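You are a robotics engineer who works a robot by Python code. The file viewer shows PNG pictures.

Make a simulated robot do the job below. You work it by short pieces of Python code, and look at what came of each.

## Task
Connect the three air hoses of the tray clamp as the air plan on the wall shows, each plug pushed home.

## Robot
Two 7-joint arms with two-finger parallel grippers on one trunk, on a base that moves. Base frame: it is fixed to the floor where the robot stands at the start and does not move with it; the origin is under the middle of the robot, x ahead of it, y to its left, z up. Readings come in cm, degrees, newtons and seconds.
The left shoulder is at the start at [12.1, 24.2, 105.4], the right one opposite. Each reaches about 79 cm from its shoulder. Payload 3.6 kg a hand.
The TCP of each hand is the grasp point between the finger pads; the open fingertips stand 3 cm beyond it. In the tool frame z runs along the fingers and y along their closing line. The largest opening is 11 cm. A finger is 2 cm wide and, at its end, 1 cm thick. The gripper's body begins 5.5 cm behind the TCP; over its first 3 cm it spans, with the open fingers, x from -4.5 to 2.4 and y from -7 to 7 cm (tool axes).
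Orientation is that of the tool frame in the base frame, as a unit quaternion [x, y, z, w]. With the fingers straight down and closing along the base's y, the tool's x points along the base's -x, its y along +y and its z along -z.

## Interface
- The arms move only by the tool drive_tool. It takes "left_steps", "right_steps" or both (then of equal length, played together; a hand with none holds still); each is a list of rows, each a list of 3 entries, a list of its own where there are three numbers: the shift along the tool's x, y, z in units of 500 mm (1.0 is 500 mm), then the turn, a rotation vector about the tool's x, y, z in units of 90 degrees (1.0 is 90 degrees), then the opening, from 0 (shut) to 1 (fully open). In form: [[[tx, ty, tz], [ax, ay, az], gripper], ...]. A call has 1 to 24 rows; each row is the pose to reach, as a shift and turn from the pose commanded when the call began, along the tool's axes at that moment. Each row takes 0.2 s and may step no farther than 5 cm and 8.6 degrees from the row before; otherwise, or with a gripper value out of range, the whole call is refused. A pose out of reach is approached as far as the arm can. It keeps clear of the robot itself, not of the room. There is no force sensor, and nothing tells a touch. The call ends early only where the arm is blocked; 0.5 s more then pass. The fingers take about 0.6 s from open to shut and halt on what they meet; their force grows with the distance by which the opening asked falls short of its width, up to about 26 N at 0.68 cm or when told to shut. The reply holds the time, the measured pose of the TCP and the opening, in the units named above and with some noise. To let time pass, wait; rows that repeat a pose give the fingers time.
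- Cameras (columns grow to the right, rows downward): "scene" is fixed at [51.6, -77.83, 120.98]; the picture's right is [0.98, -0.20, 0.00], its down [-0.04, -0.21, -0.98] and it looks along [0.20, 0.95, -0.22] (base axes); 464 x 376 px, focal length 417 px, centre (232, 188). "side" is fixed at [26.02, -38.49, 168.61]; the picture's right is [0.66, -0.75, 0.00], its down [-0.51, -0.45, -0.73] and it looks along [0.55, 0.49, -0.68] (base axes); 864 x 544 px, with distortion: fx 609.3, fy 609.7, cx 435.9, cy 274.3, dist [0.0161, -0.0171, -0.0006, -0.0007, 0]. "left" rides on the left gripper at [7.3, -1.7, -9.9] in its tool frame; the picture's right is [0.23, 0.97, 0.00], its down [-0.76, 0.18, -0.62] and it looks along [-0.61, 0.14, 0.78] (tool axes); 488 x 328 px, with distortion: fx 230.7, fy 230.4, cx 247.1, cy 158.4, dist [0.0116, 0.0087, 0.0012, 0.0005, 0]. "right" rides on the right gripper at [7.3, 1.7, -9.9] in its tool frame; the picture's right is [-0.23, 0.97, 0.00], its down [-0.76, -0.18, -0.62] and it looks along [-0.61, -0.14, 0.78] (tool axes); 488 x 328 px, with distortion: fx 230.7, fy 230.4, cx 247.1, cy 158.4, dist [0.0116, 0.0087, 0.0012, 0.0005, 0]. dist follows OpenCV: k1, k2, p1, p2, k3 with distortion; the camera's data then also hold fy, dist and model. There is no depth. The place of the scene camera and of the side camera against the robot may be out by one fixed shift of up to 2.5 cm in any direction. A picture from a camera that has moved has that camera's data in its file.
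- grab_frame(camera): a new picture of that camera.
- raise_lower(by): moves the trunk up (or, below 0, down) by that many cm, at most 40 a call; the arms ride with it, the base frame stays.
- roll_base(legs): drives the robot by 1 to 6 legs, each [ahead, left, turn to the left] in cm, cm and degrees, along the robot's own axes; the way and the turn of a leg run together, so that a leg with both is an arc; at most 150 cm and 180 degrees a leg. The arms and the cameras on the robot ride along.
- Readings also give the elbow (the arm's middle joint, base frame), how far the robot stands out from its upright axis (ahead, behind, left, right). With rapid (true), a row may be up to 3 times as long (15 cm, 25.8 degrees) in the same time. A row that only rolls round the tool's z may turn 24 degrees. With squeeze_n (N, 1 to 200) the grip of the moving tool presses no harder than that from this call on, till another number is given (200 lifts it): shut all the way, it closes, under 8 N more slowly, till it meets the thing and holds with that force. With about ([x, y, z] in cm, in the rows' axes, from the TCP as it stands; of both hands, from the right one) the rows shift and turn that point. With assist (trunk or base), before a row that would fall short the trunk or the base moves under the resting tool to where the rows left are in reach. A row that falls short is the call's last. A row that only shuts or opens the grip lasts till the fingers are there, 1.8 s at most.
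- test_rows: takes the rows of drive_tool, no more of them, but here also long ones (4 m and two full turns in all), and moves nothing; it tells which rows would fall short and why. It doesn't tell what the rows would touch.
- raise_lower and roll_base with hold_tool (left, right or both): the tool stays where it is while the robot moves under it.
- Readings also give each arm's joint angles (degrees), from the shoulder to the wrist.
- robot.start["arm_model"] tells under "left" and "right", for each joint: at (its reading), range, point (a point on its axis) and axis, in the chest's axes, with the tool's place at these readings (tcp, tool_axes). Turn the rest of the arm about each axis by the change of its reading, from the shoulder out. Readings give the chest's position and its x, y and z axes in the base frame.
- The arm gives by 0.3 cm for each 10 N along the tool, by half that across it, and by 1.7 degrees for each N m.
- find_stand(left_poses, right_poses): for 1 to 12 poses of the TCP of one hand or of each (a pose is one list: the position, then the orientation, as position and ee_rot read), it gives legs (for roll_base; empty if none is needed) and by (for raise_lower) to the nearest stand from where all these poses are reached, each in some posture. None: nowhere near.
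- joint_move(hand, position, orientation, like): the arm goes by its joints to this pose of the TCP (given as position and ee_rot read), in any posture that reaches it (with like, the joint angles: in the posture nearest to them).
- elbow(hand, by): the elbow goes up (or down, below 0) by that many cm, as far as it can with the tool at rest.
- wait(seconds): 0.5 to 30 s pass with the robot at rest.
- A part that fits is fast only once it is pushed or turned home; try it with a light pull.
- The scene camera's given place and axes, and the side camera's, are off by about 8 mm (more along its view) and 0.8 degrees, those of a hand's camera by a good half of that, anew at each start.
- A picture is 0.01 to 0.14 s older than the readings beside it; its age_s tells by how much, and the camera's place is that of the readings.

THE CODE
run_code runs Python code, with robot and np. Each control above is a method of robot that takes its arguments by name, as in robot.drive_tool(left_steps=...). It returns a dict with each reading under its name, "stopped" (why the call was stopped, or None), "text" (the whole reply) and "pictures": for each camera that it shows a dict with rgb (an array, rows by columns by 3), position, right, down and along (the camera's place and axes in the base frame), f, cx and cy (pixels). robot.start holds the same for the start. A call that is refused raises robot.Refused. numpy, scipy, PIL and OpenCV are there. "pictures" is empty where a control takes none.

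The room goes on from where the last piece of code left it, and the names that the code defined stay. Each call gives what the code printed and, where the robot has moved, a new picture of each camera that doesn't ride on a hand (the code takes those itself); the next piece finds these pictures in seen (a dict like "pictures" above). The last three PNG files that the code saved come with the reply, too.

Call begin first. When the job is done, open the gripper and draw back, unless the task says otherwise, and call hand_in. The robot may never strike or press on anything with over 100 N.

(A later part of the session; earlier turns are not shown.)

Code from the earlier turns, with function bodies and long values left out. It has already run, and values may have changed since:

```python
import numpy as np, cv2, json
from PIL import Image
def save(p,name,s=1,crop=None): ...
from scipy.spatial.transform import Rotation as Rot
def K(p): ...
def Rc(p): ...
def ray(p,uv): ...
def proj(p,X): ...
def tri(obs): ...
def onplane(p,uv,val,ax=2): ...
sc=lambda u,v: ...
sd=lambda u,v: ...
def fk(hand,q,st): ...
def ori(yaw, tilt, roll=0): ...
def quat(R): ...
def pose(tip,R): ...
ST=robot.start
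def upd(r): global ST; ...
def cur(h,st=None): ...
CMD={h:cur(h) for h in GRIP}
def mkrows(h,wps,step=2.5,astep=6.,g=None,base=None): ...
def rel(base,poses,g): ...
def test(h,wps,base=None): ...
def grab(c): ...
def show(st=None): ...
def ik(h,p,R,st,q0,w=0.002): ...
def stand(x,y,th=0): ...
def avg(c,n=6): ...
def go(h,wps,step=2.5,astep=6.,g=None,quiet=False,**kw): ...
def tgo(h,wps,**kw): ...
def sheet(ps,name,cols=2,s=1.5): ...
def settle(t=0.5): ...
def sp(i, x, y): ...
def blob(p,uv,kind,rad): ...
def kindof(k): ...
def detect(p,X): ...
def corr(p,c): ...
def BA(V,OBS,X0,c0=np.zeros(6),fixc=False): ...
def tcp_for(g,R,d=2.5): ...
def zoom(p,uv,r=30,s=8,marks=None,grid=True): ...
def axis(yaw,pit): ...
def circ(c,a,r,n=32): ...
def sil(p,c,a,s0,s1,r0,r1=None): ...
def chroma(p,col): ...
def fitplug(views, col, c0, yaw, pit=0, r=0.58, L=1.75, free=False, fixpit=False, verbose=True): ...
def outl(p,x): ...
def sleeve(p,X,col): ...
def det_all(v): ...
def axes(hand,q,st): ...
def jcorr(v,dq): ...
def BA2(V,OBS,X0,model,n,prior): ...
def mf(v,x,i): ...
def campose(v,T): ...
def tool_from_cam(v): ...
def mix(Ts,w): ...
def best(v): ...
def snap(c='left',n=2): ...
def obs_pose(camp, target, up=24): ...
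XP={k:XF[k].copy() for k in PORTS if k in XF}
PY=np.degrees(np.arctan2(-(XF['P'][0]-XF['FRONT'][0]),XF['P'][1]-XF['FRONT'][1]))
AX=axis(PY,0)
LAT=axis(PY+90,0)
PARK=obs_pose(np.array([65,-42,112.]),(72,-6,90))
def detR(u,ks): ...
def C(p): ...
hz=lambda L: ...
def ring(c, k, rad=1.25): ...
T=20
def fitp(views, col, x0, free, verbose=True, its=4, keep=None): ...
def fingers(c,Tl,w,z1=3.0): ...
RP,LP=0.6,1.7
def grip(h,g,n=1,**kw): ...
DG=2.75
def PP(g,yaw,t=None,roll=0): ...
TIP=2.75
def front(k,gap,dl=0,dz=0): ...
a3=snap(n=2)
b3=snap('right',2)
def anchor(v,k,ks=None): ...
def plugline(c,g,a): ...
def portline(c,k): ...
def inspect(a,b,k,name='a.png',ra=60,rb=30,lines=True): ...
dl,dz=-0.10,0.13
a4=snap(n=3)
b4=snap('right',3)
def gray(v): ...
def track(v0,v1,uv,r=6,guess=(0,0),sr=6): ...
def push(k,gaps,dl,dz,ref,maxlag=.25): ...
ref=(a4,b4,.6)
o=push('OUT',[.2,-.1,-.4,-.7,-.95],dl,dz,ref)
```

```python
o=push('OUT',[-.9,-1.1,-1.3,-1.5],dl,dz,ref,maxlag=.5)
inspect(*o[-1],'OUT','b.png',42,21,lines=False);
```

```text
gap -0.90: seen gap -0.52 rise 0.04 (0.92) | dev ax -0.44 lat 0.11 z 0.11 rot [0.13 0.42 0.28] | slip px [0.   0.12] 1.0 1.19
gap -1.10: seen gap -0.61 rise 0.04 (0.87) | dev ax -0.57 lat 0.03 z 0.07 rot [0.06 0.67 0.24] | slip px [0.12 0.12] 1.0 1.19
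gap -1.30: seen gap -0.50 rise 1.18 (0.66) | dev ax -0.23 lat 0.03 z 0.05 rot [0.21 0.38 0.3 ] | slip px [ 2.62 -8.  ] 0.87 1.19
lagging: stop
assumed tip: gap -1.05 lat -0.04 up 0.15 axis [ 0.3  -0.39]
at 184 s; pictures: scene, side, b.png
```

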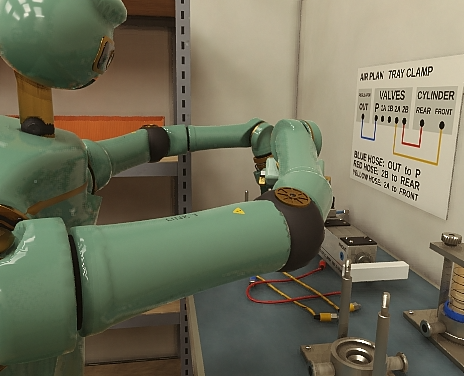

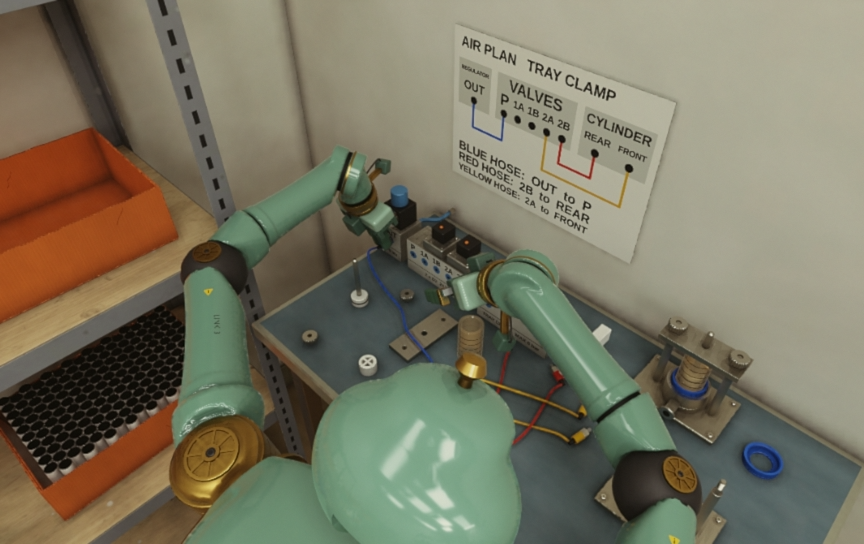

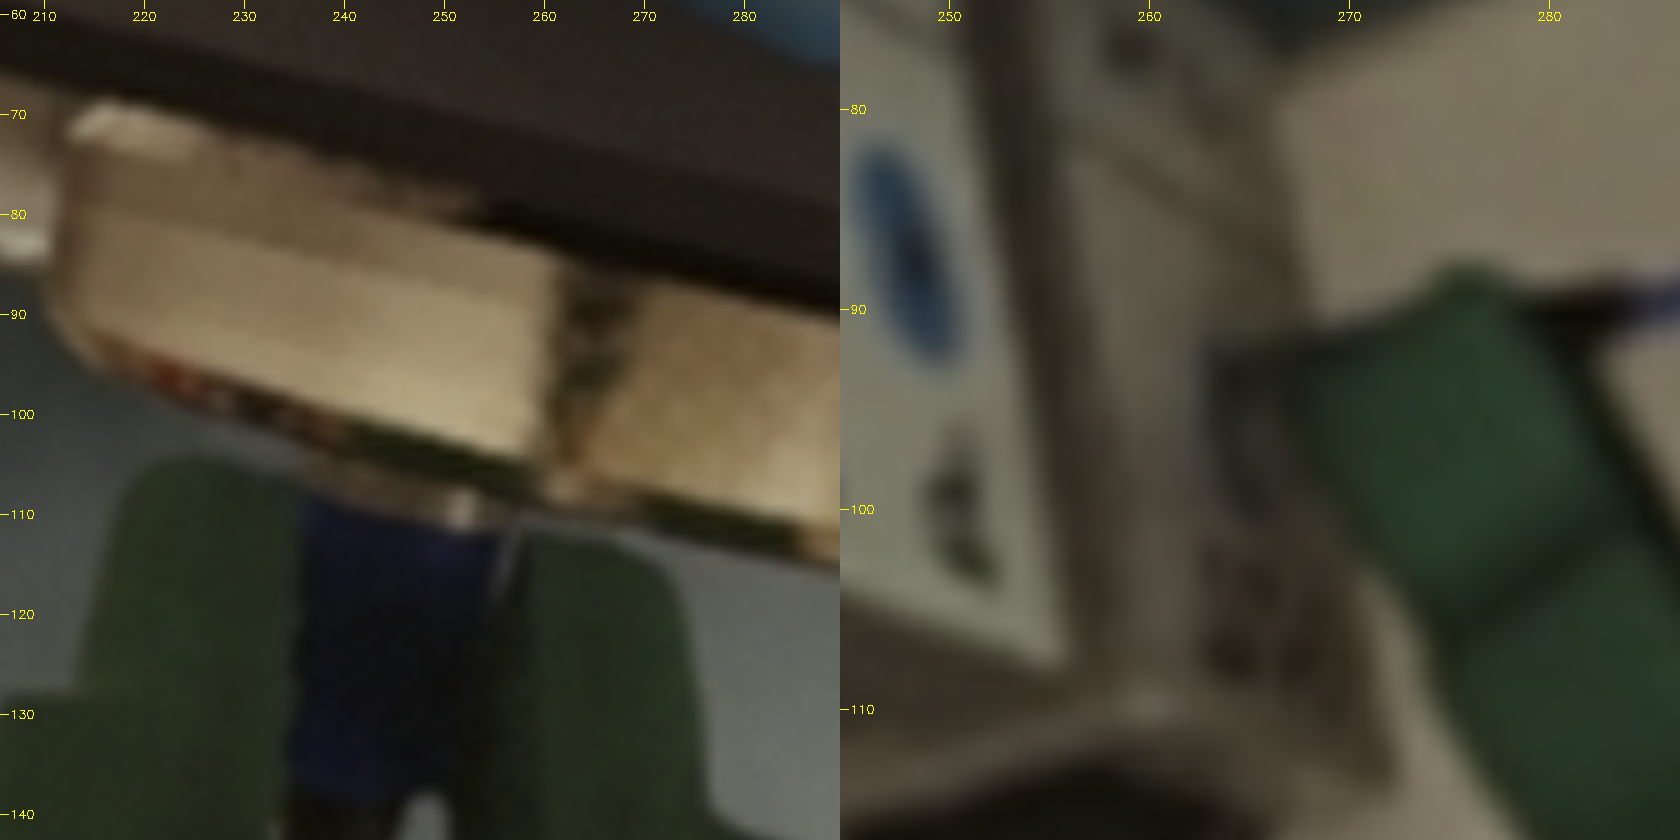

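```python
def push(k,gaps,dl,dz,ref,maxlag=.75):
    a0,b0,gap0=ref;cb=C(b0);F=front(k,gap0,dl,dz)-LAT*1.5+np.array([0,0,.3])-AX*1.2;uv=proj(cb,F)
    J=np.array([proj(cb,F+AX)-uv,proj(cb,F+[0,0,1])-uv]).T;out=[]
    for gp in gaps:
        go('left',PP(front(k,gp,dl,dz),PY),step=.15,quiet=True);settle()
        a,b=snap(n=1),snap('right',1);e=best2(a)[0]-CMD['left'][0]
        d,s1=track(b0,b,uv,max(4,int(np.linalg.norm(J[:,0])*.9)),J[:,0]*(gap0-gp+e@AX),sr=4);mv=np.linalg.solve(J,d)
        sl,s2=track(a0,a,(242,139),7,sr=8)
        ea=np.degrees(Rot.from_matrix(best2(a)[1]@CMD['left'][1].T).as_rotvec())
        print('gap %.2f: seen gap %.2f rise %.2f (%.2f) | read gap %.2f lat %.2f z %.2f rot'%(gp,gap0-mv[0],mv[1],s1,gp-e@AX,e@LAT,e[2]),ea,'| slip px',sl,round(s2,2),ST['left_grip_width'])
        out.append((a,b))
        if -e@AX>maxlag or (abs(sl[1])>3 and s2>.9): print('lagging: stop');break
    return out
def best2(v): return mix([v['tool'],tool_from_cam(v)],(1,1))
o=push('OUT',[-1.3,-1.5,-1.05,-.85,-.75,-1.0],dl,dz,ref)
```

```text
gap -1.30: seen gap -0.93 rise 0.02 (0.99) | read gap -0.95 lat 0.04 z 0.07 rot [0.32 0.57 0.45] | slip px [0. 0.] 1.0 1.19
gap -1.50: seen gap -1.03 rise 0.01 (0.99) | read gap -0.90 lat 0.01 z 0.18 rot [0.15 0.66 0.33] | slip px [0.12 0.  ] 1.0 1.19
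gap -1.05: seen gap -0.94 rise 0.06 (0.99) | read gap -0.85 lat 0.00 z 0.09 rot [0.24 0.14 0.29] | slip px [0. 0.] 1.0 1.19
gap -0.85: seen gap -0.92 rise 0.07 (0.99) | read gap -0.88 lat 0.01 z 0.09 rot [ 0.3  -0.18  0.25] | slip px [0.12 0.  ] 1.0 1.19
gap -0.75: seen gap -0.88 rise 0.08 (0.99) | read gap -0.88 lat 0.01 z 0.09 rot [ 0.28 -0.27  0.21] | slip px [0. 0.] 1.0 1.19
gap -1.00: seen gap -0.94 rise 0.06 (0.99) | read gap -0.90 lat -0.00 z 0.17 rot [ 0.25 -0.13  0.26] | slip px [0. 0.] 0.99 1.19
at 190 s; pictures: scene, side
```

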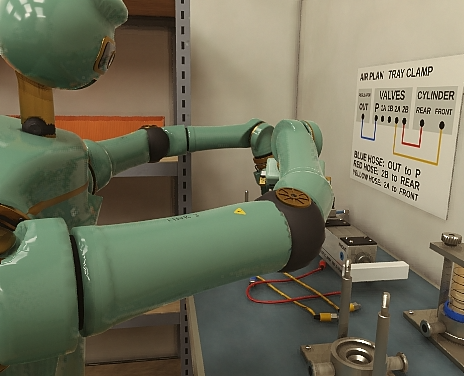

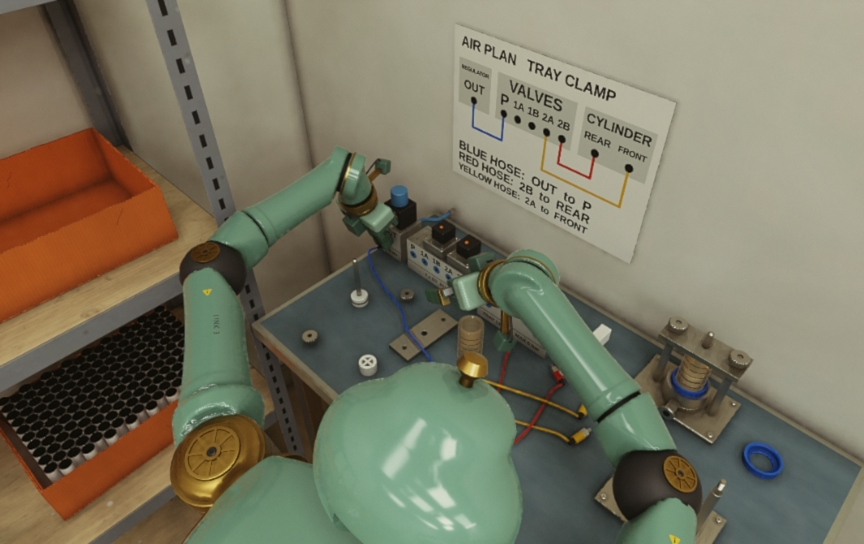

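```python
def release(g=.22,up=9):
    print(grip('left',g));p,R=CMD['left']
    go('left',[(p+np.array([0,0,2.5])-AX*.6,R),(p+np.array([0,0,up])-AX*3,R)],step=1.0)
release();settle()
a=snap();b=snap('right')
sheet([a,b['rgb'][::-1,::-1]],'a.png',2,1.8)
sheet([zoom(a,proj(C(a),XP['OUT']-AX),40,10),zoom(b,proj(C(b),XP['OUT']-AX),20,20)[::-1,::-1]],'b.png',2,1)
def rpark(): tgo('right',[obs_pose(np.array([70,-14,107.]),(88,10,90.5)),obs_pose(np.array([66,-30,111.]),(80,-4,90)),PARK])
rpark()
tgo('left',[PP([80,18,103],0),PP([76,2,103],0,25)],g=.6);settle();a=snap(n=1);save(a,'c.png',3)
```

```text
2.42
left at [ 84.    32.91 102.25] dev [ 0.07 -0.16  0.11] [ 0.22  0.07 -0.22] q [129.2, 65.7, -99.4, 66.7, -117.2, 102.5, -34.7] elb [49.74, 30.43, 112.62] w 2.42
right at [ 68.72 -31.01 108.16] dev [-0.17 -0.15  0.06] [ 0.25 -0.07  0.1 ] q [110.4, 46.9, -61.3, 119.3, 140.0, -96.7, 28.5] elb [58.54, -65.92, 110.32] w 10.99
left at [ 74.88   1.95 105.54] dev [ 0.04 -0.05  0.05] [-0.02 -0.18  0.11] q [136.9, 53.9, -92.9, 119.6, -121.5, 109.2, 30.4] elb [53.5, 27.02, 116.58] w 6.6
at 201 s; pictures: scene, side, a.png, b.png, c.png
```

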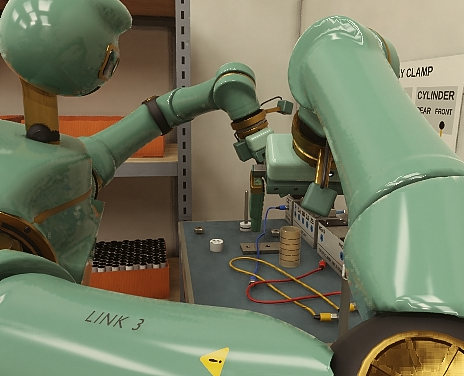

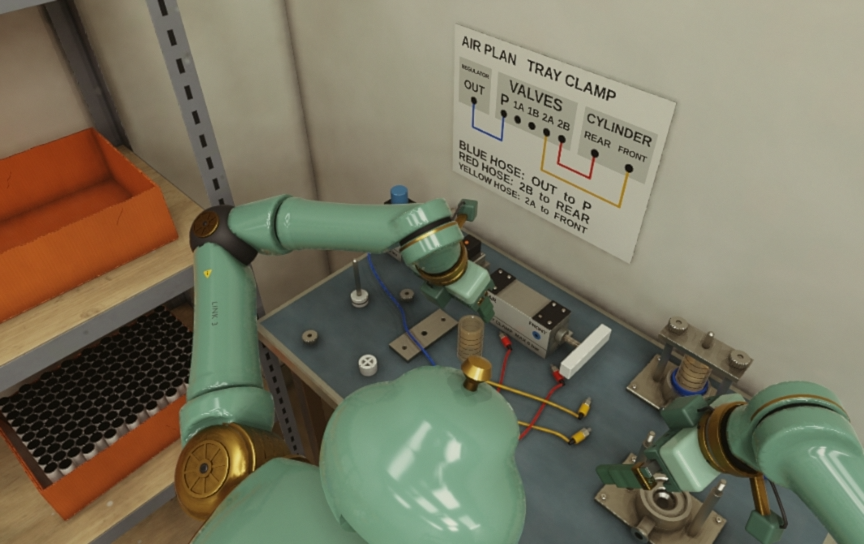

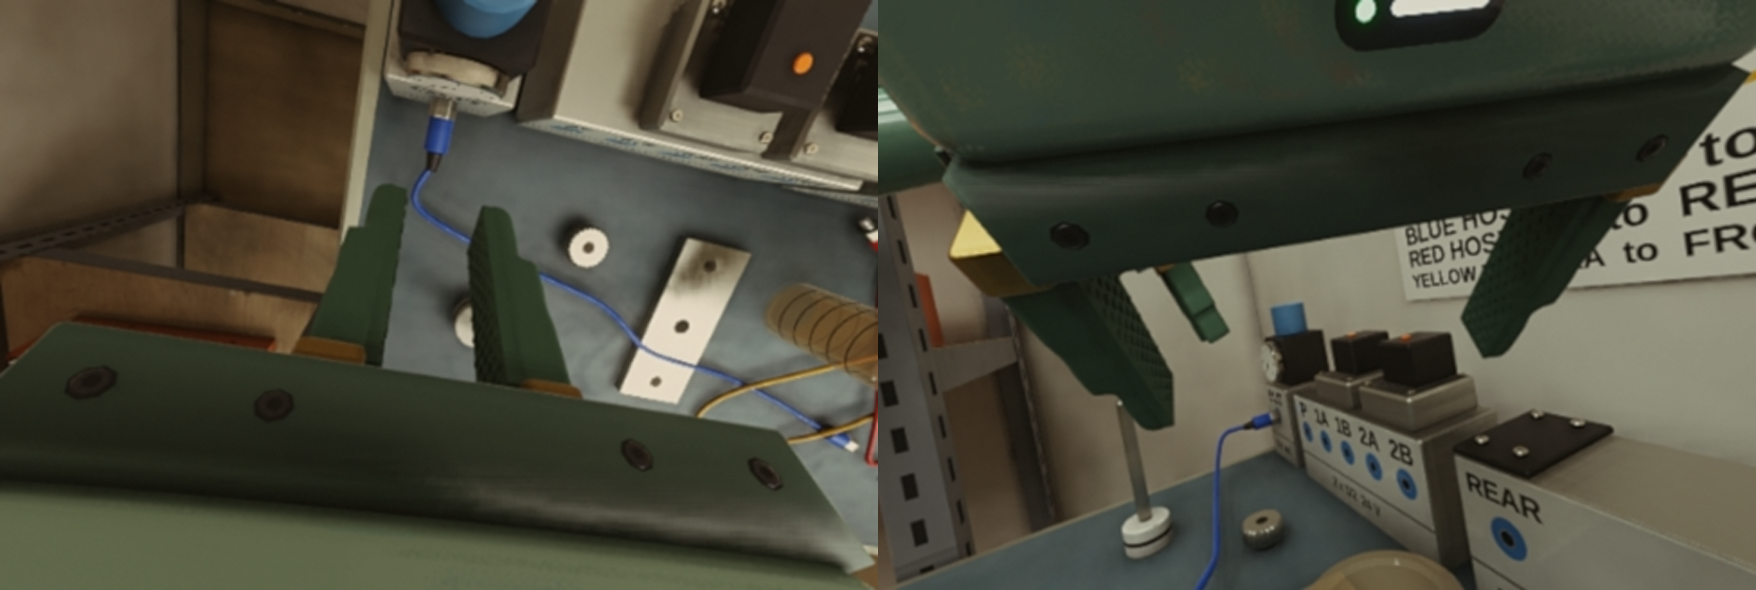

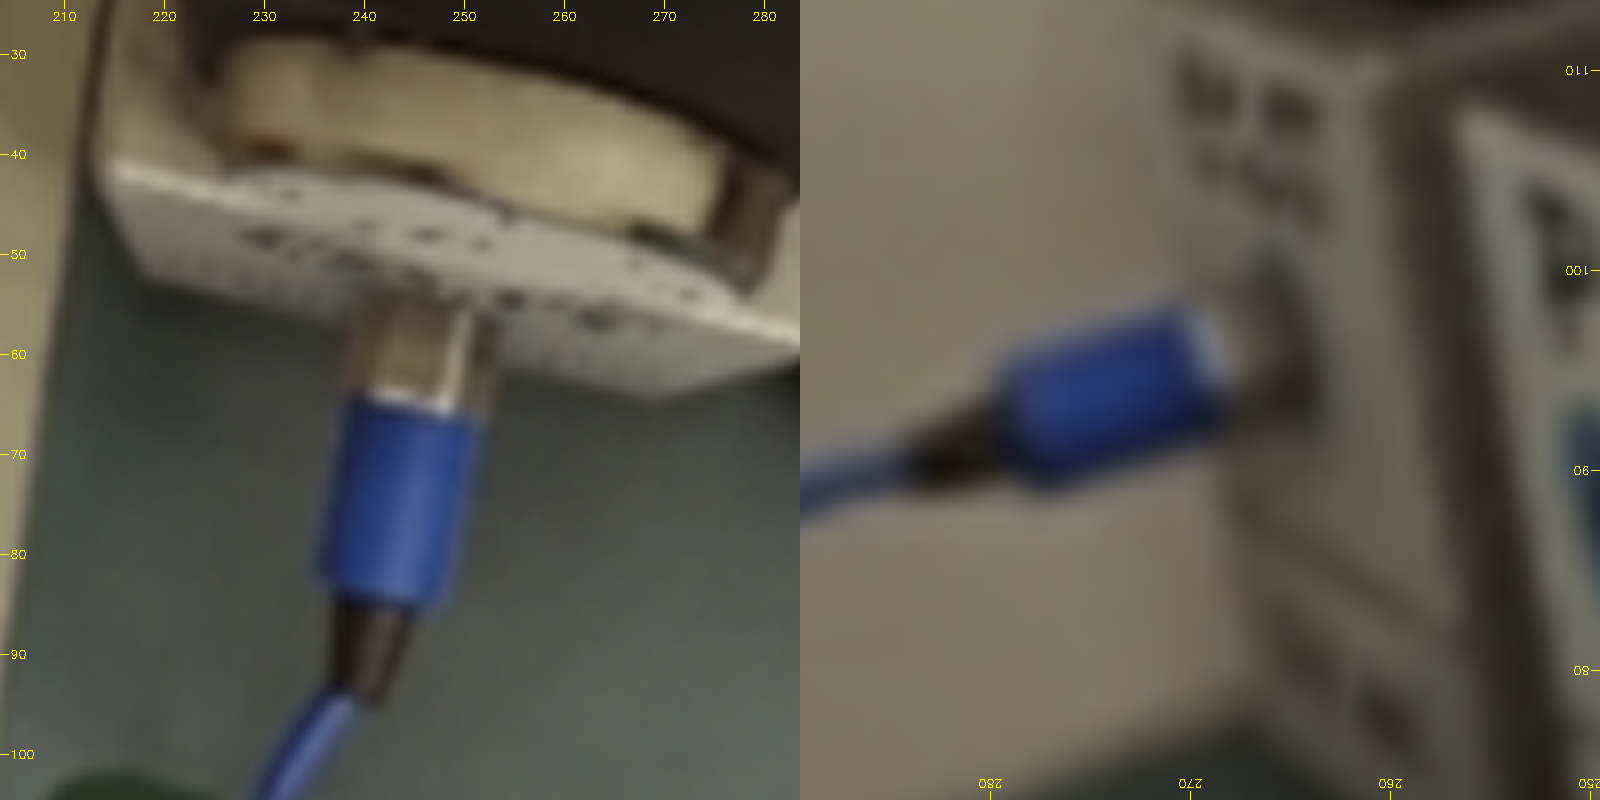

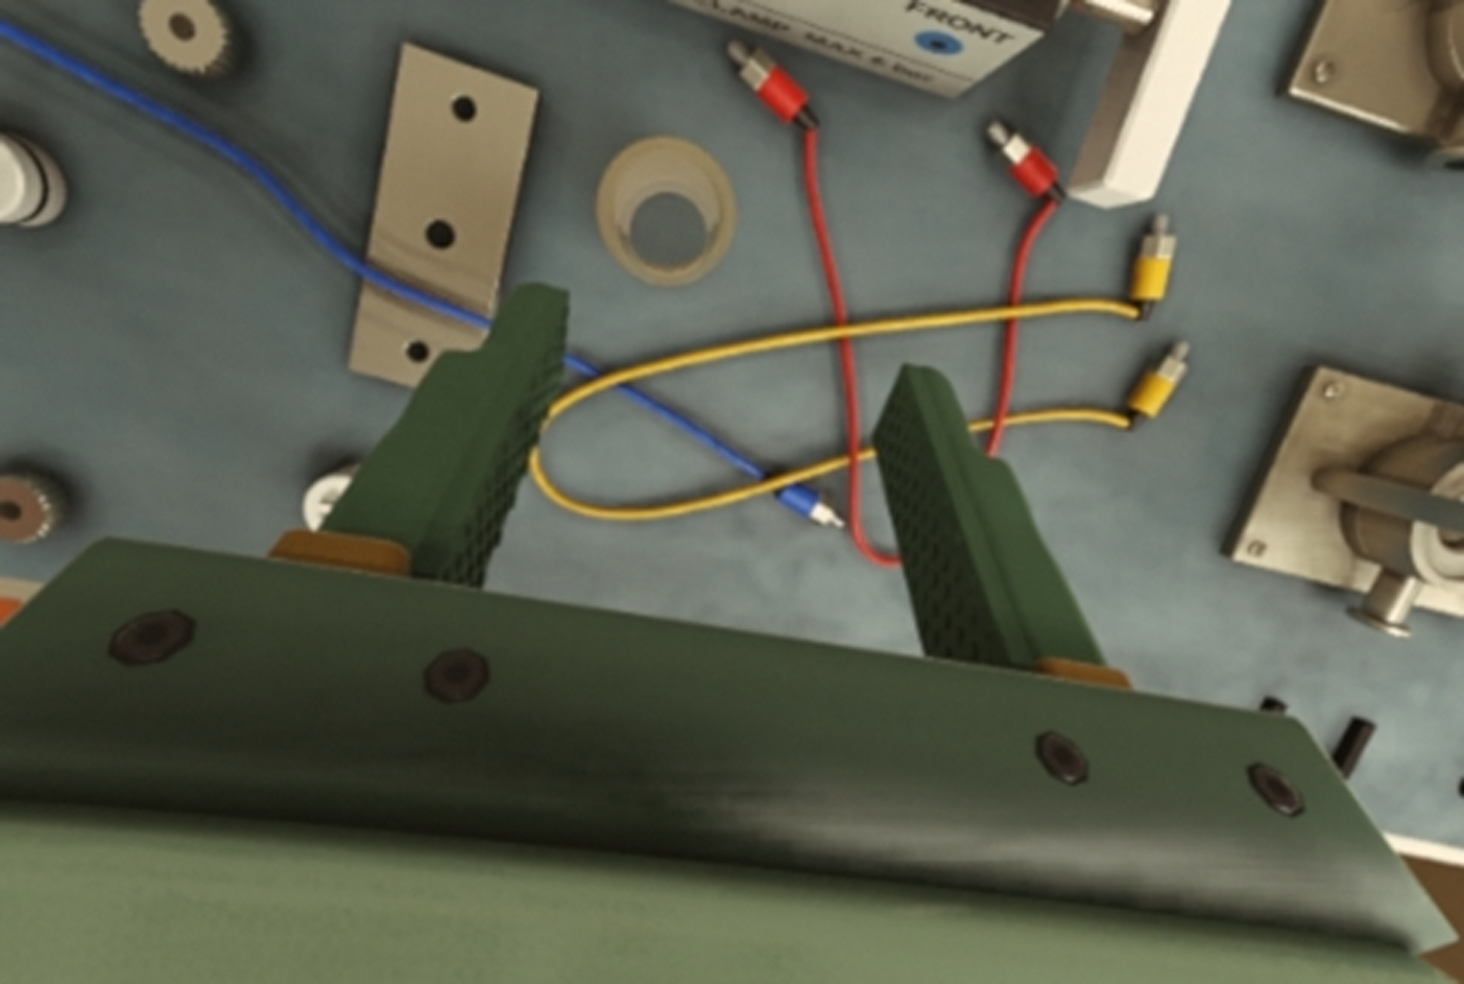

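```python
c=C(a);P=lambda x,y,s=3:onplane(c,((x+.5)/s-.5,(y+.5)/s-.5),86.9)
for k,(p1,p2) in {'b2':((785,492),(842,524)),'r1':((800,115),(733,45)),'r2':((1050,188),(993,125)),'y1':((1150,297),(1161,218)),'y2':((1142,415),(1182,345))}.items():
    A_,B_=P(*p1),P(*p2);print(k,A_,B_,np.degrees(np.arctan2(*(B_-A_)[1::-1])))
x=fitp([c],'b',np.r_[P(800,500),-120,0,RP,LP],[0,1,3])
G=x[:3];yaw=x[3]
tgo('left',[PP([72,0,101],-60),PP(G+[0,0,8],yaw),PP(G+[0,0,4],yaw)],g=.24);settle()
a=snap(n=1);x=fitp([C(a)],'b',x,[0,1,3]);save(a,'a.png',2.5)
sheet([zoom(a,proj(C(a),x[:3]),50,8,outl(C(a),x))],'b.png',1,1)
```

```text
b2 [69.73 -3.24 86.9 ] [68.7  -6.26 86.9 ] -108.77291127144483
r1 [85.24 -0.24 86.9 ] [87.02  2.9  86.9 ] 60.49695935851677
r2 [ 84.98 -11.37  86.9 ] [86.73 -8.18 86.9 ] 61.20114173095792
y1 [ 81.67 -17.42  86.9 ] [ 84.92 -16.67  86.9 ] 13.01349622288798
y2 [ 76.53 -19.01  86.9 ] [ 79.98 -19.72  86.9 ] -11.496145221117436
plug [  69.57   -3.85   86.9  -106.67    0.      0.6     1.7 ] rms 0.61
left at [69.88 -2.81 93.46] dev [ 0.04  0.14 -0.02] [0.42 0.01 0.22] q [117.2, 54.9, -94.0, 116.8, -95.5, 93.2, -74.3] elb [55.44, 27.14, 110.02] w 2.62
plug [  69.69   -3.89   86.9  -111.03    0.      0.6     1.7 ] rms 0.51
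at 207 s; pictures: scene, side, a.png, b.png
```

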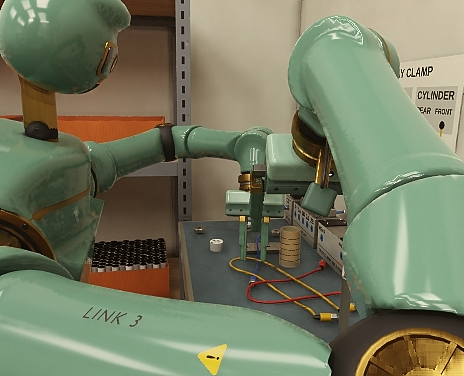

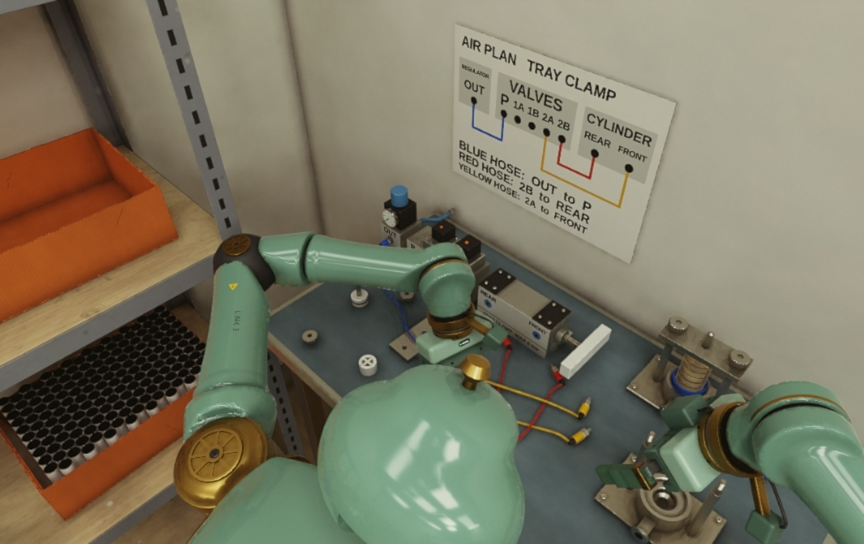

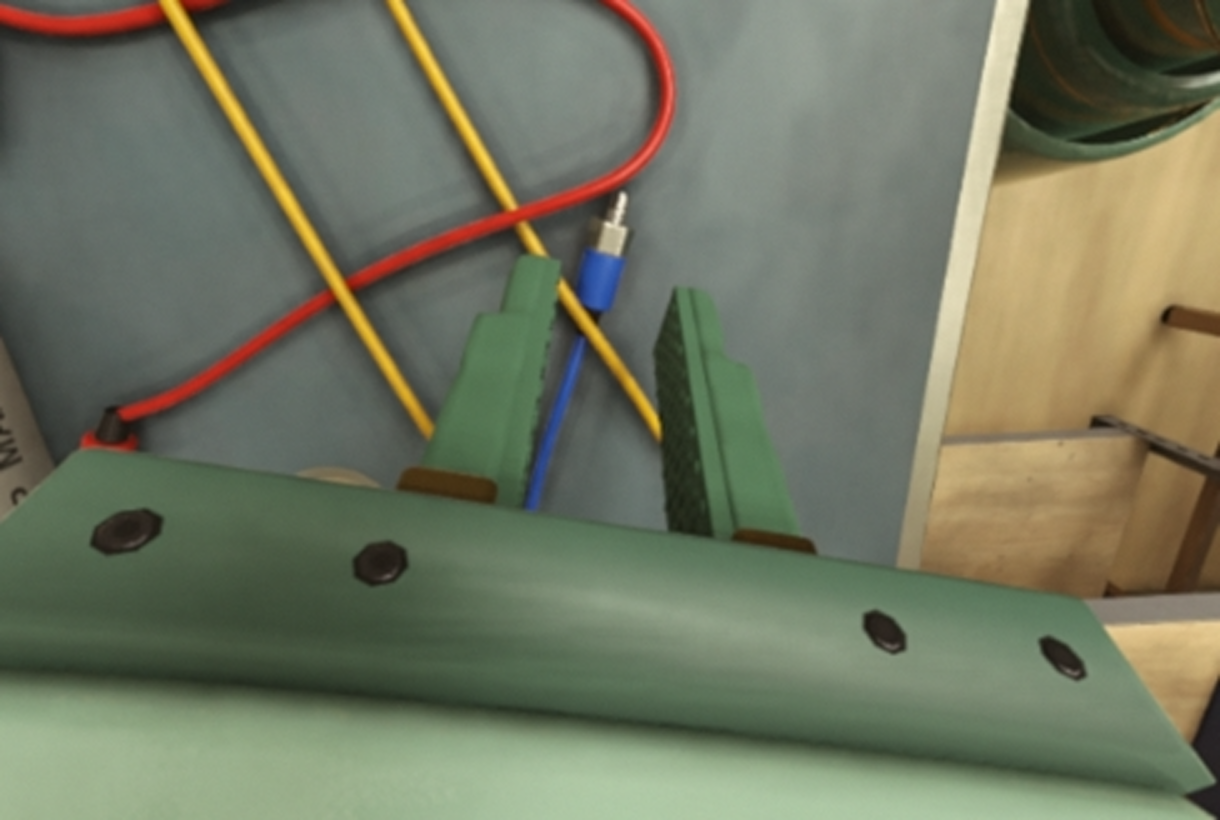

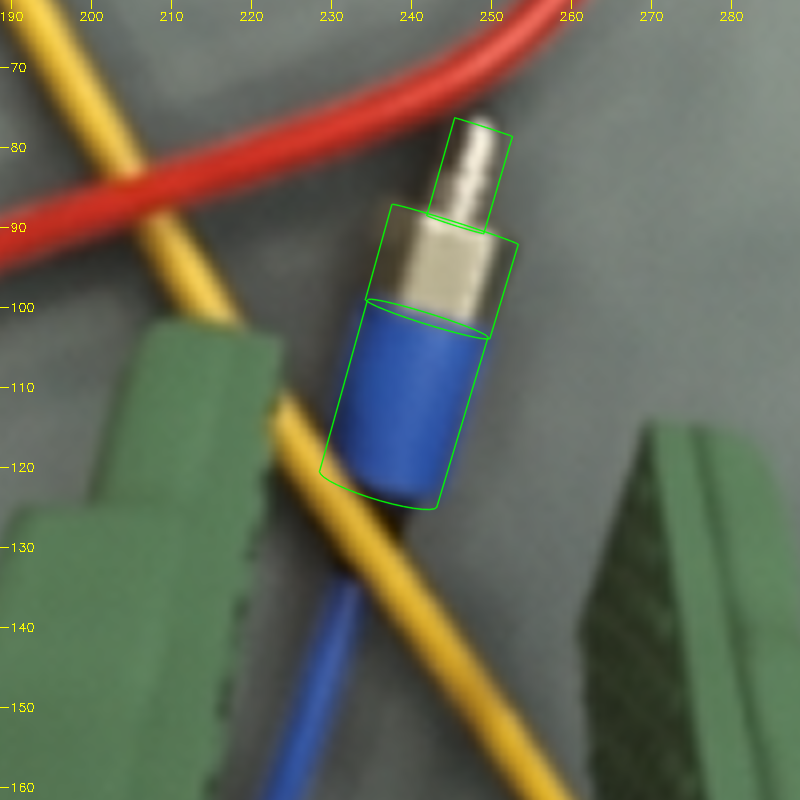

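```python
c=C(a);P=lambda x,y,s=2.5,z=87.2:onplane(c,((x+.5)/s-.5,(y+.5)/s-.5),z)
A_,B_=P(590,325),P(658,432);print(A_,B_,P(515,210),P(535,500,z=86.6))
d=(B_-A_)/np.linalg.norm(B_-A_);hy=np.degrees(np.arctan2(-d[1],-d[0]));print(hy)
Q=A_+d*3.8;Q[2]=86.75
tgo('left',[PP(Q+[0,0,4],hy,8)],g=.2);settle();a=snap(n=1)
sheet([zoom(a,(245,115),100,4,[proj(C(a),Q+[0,0,.3])])],'a.png',1,1)
```

```text
[70.06 -2.6  87.2 ] [68.1   1.26 87.2 ] [71.92 -6.17 87.2 ] [72.56  3.71 86.6 ]
-63.06308350261901
left at [68.37  1.13 93.46] dev [ 0.2   0.   -0.01] [ 0.1  -0.13  0.22] q [125.1, 59.6, -97.8, 127.5, -108.9, 100.0, -26.5] elb [52.93, 28.48, 111.37] w 2.23
at 209 s; pictures: scene, side, a.png
```

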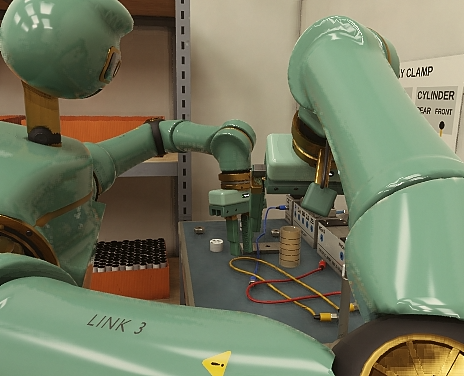

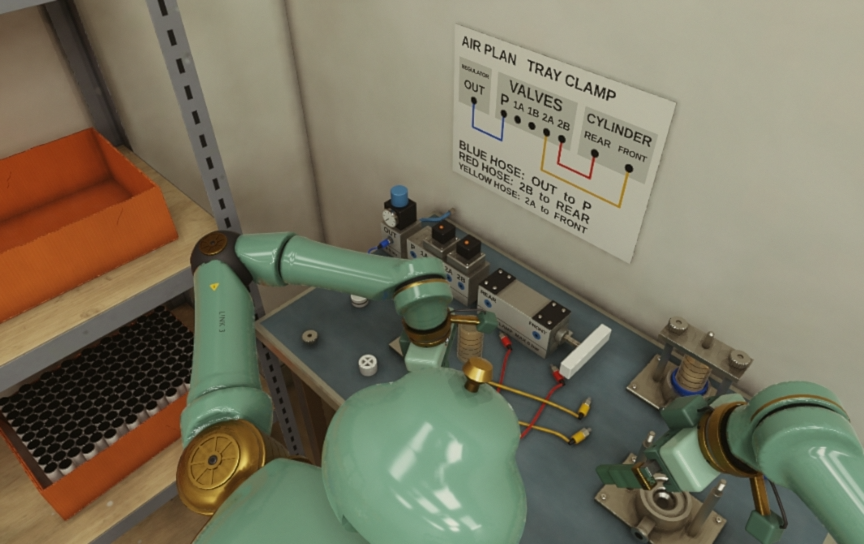

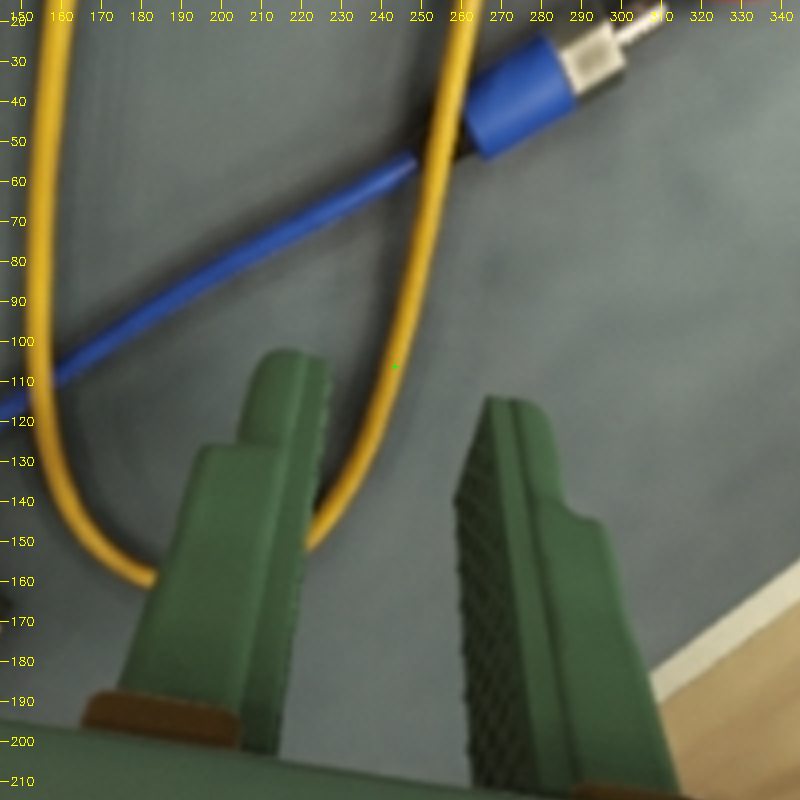

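```python
go('left',PP(Q,hy,8),step=1);grip('left',.09)
Q2=Q+axis(63,0)*4.4
go('left',PP(Q2,hy,8),step=.5);a0=snap(n=1);grip('left',.16)
go('left',PP(Q2+[0,0,5],hy,8),step=1)
tgo('left',[PP(G+[0,0,5],-111)],g=.24);settle()
a=snap(n=1);sheet([a0,a],'a.png',2,1.8)
```

```text
left at [68.11  1.06 89.53] dev [-0.06 -0.07  0.06] [ 0.11 -0.13  0.12] q [119.7, 60.1, -99.8, 129.1, -113.1, 95.0, -23.5] elb [53.51, 28.76, 109.56] w 2.23
left at [70.21  4.85 89.34] dev [ 0.05 -0.2  -0.13] [0.07 0.02 0.11] q [120.6, 64.5, -102.1, 123.6, -112.4, 95.2, -33.7] elb [51.14, 30.24, 109.34] w 1.01
left at [70.05  4.83 94.58] dev [-0.11 -0.22  0.11] [0.07 0.02 0.11] q [126.4, 63.8, -99.0, 122.3, -109.0, 102.8, -37.2] elb [51.08, 30.06, 110.87] w 1.72
left at [69.79 -3.11 94.55] dev [-0.12 -0.13  0.07] [-0.06 -0.07 -0.09] q [120.9, 53.7, -95.6, 115.5, -92.6, 94.8, -79.5] elb [55.75, 26.65, 110.85] w 2.64
at 219 s; pictures: scene, side, a.png
```

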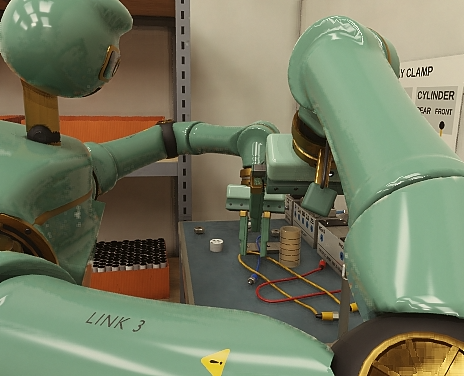

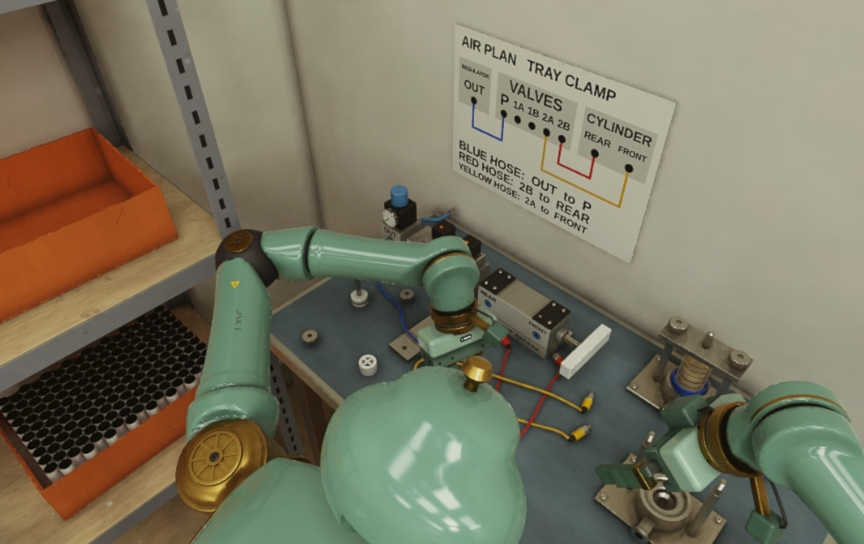

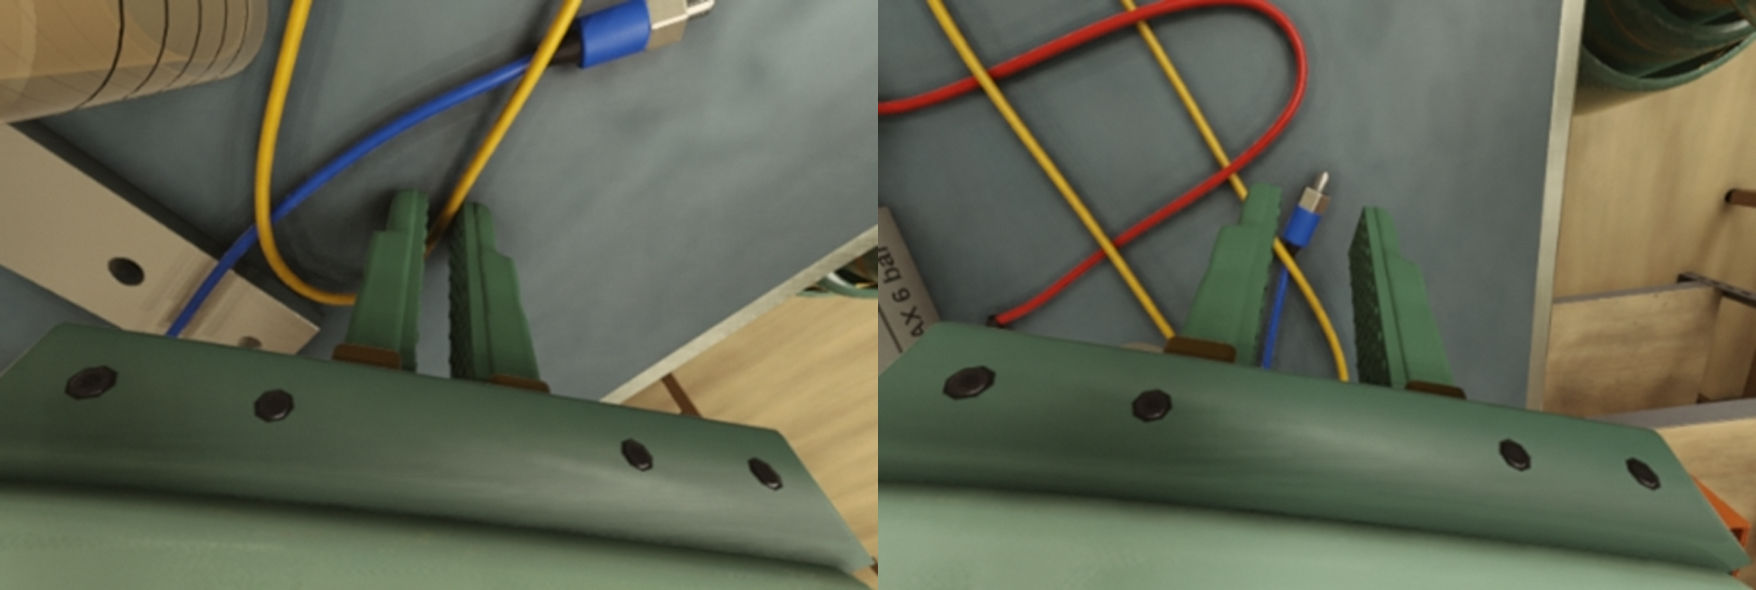

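```python
def topview(v,x0=54,x1=96,y0=-32,y1=38,z=86.8,s=18):
    c=C(v);xs=np.arange(x1,x0,-1/s);ys=np.arange(y1,y0,-1/s);Y,X=np.meshgrid(ys,xs)
    Pw=np.c_[X.ravel(),Y.ravel(),np.full(X.size,z)];cc=(Pw-c['position'])@Rc(c);n=cc[:,:2]/cc[:,2:];r2=(n**2).sum(1);k=c.get('dist',np.zeros(5))
    f=1+k[0]*r2+k[1]*r2*r2;u=n[:,0]*f*c['f']+c['cx'];w=n[:,1]*f*c.get('fy',c['f'])+c['cy'];u[cc[:,2]<=0]=-100
    im=cv2.remap(c['rgb'],u.reshape(X.shape).astype(np.float32),w.reshape(X.shape).astype(np.float32),cv2.INTER_CUBIC)
    for x in range(int(x0/5+1)*5,int(x1),5):
        for y in range(int(y0/5)*5,int(y1),5):
            q=(int((y1-y)*s),int((x1-x)*s));cv2.drawMarker(im,q,(255,255,255),cv2.MARKER_CROSS,5,1)
            if x%10==0 and y%10==0: cv2.putText(im,'%d,%d'%(x,y),(q[0]+3,q[1]-3),0,.4,(255,255,255),1)
    return im
def survey(g=(72,-3,110),yaw=0,t=30,name='a.png'):
    tgo('left',[PP(g,yaw,t)],g=1.0);settle();v=snap(n=1);Image.fromarray(topview(v)).save(name);return v
tgo('left',[PP([70,-2,101],-70)]);a=survey()
```

```text
left at [ 69.72  -1.31 103.69] dev [ 0.04 -0.19  0.11] [-0.06  0.22  0.06] q [130.5, 59.0, -88.9, 119.5, -95.7, 99.6, -37.5] elb [52.5, 28.67, 113.93] w 2.64
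left at [ 70.65  -3.03 112.47] dev [ 0.03 -0.03  0.09] [0.19 0.09 0.17] q [146.8, 46.1, -88.7, 120.7, -117.2, 115.3, 36.6] elb [53.26, 23.57, 121.86] w 10.97
at 224 s; pictures: scene, side, a.png
```

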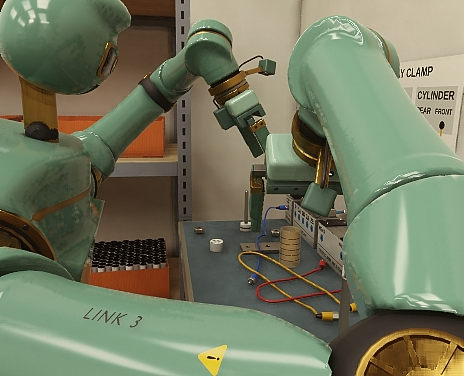

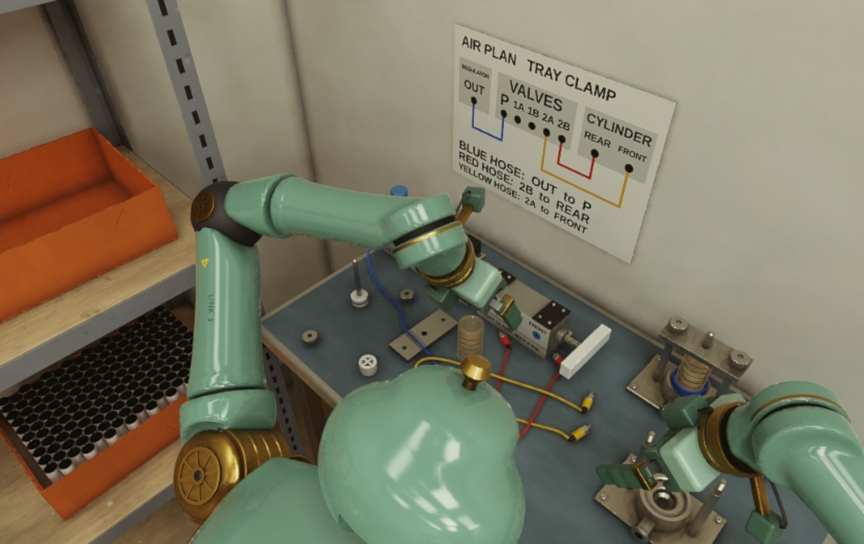

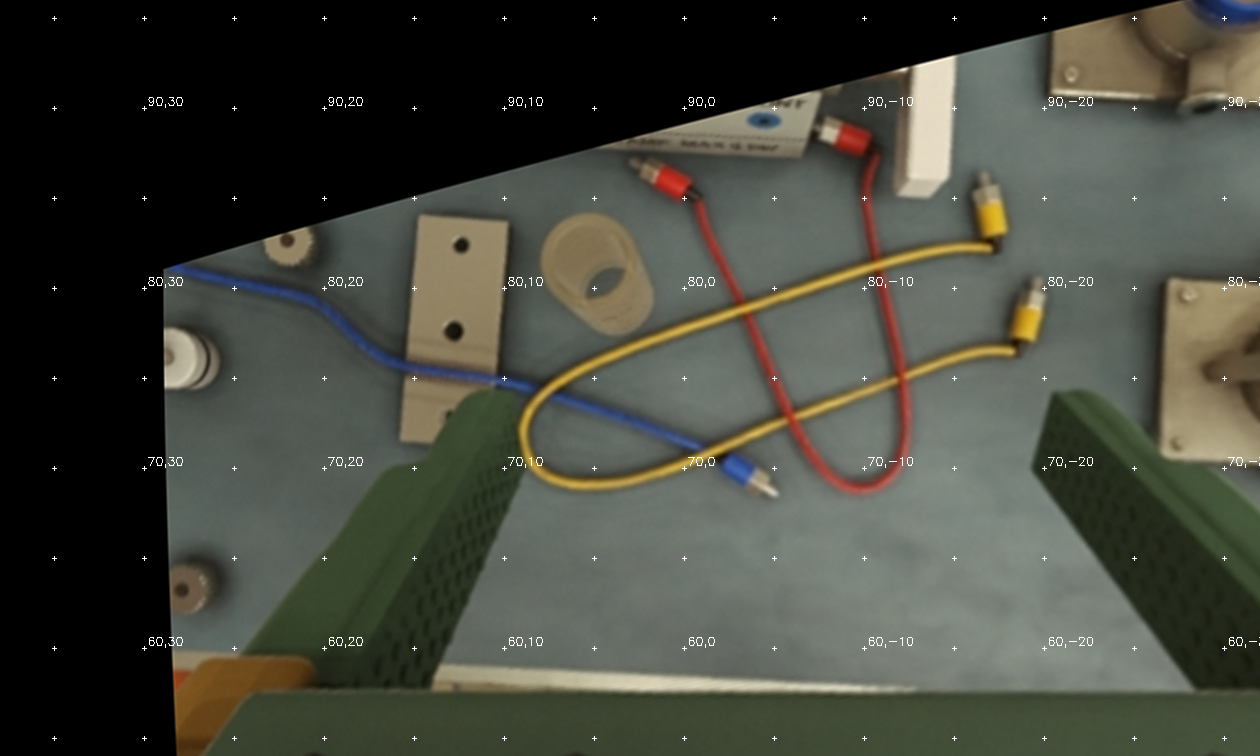

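```python
PARK2=obs_pose(np.array([64,-54,116.]),(72,-16,92))
tgo('right',PARK2)
Q=np.array([69.15,4.8,86.72])
tgo('left',[PP([70,2,100],-60,15),PP(Q+[0,0,4],-82,8)],g=.2);settle();a=snap(n=1)
sheet([zoom(a,(245,115),100,4,[proj(C(a),Q)])],'a.png',1,1)
```

```text
right at [ 67.92 -43.04 111.92] dev [-0.13 -0.06 -0.02] [ 0.11 -0.02  0.33] q [115.6, 63.5, -58.0, 113.5, 160.7, -111.7, 20.4] elb [51.73, -71.93, 110.43] w 10.99
left at [69.01  5.16 93.33] dev [-0.09 -0.02 -0.11] [ 0.04 -0.1  -0.19] q [125.7, 64.8, -101.7, 122.6, -107.3, 100.8, -56.7] elb [50.02, 30.29, 111.22] w 2.23
at 230 s; pictures: scene, side, a.png
```

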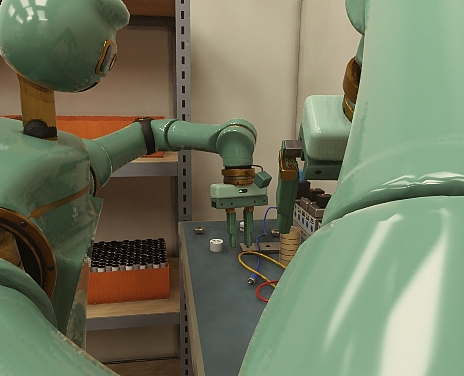

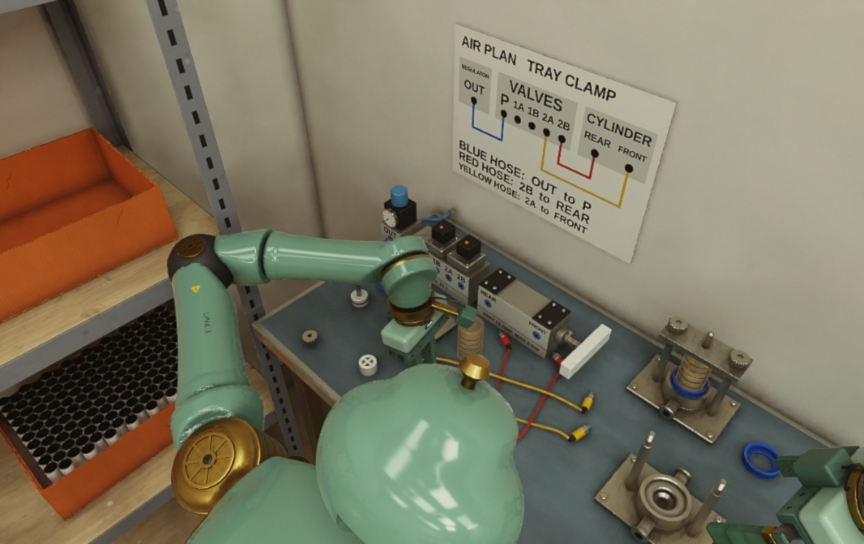

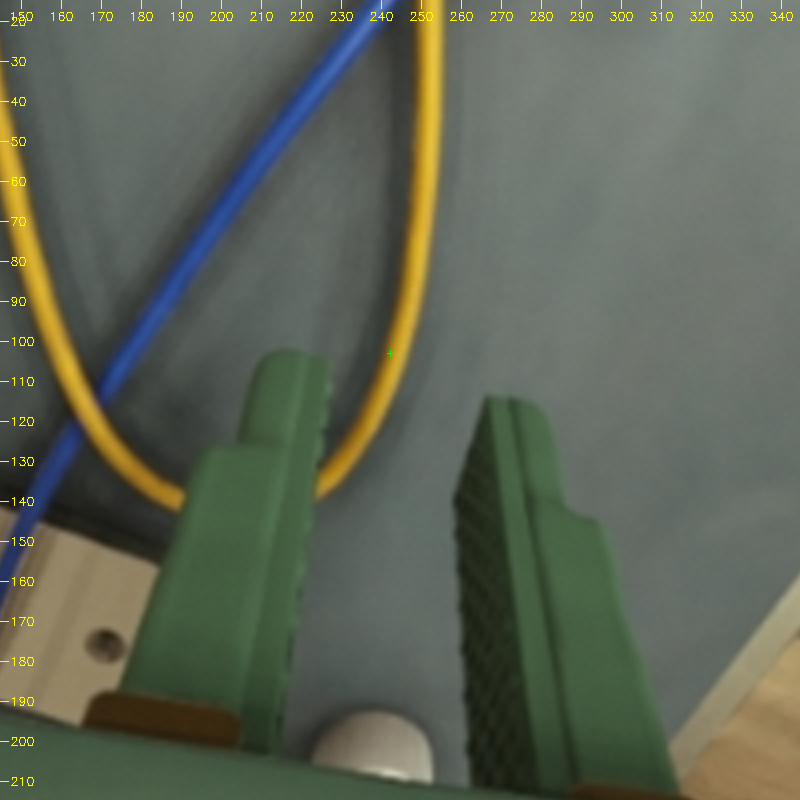

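```python
Q[2]=86.62
go('left',[PP(Q+[0,0,2],-82,0),PP(Q,-82,0)],step=.7);print(grip('left',.02))
go('left',[PP(Q+[-1,-1,5],-80,0)],step=.8);a0=snap(n=1);print(ST['left_grip_width'])
sheet([a0],'a.png',1,2)
```

```text
left at [69.34  4.59 89.38] dev [ 0.19 -0.21  0.01] [ 0.1  -0.24 -0.13] q [122.5, 59.2, -105.9, 123.3, -115.4, 101.5, -51.2] elb [53.04, 28.65, 111.04] w 2.23
0.36
left at [68.16  3.72 94.36] dev [ 0.01 -0.08 -0.01] [ 0.1  -0.24 -0.18] q [128.2, 58.3, -102.3, 124.1, -111.4, 108.5, -50.8] elb [53.26, 28.21, 113.23] w 0.36
0.36
at 234 s; pictures: scene, side, a.png
```

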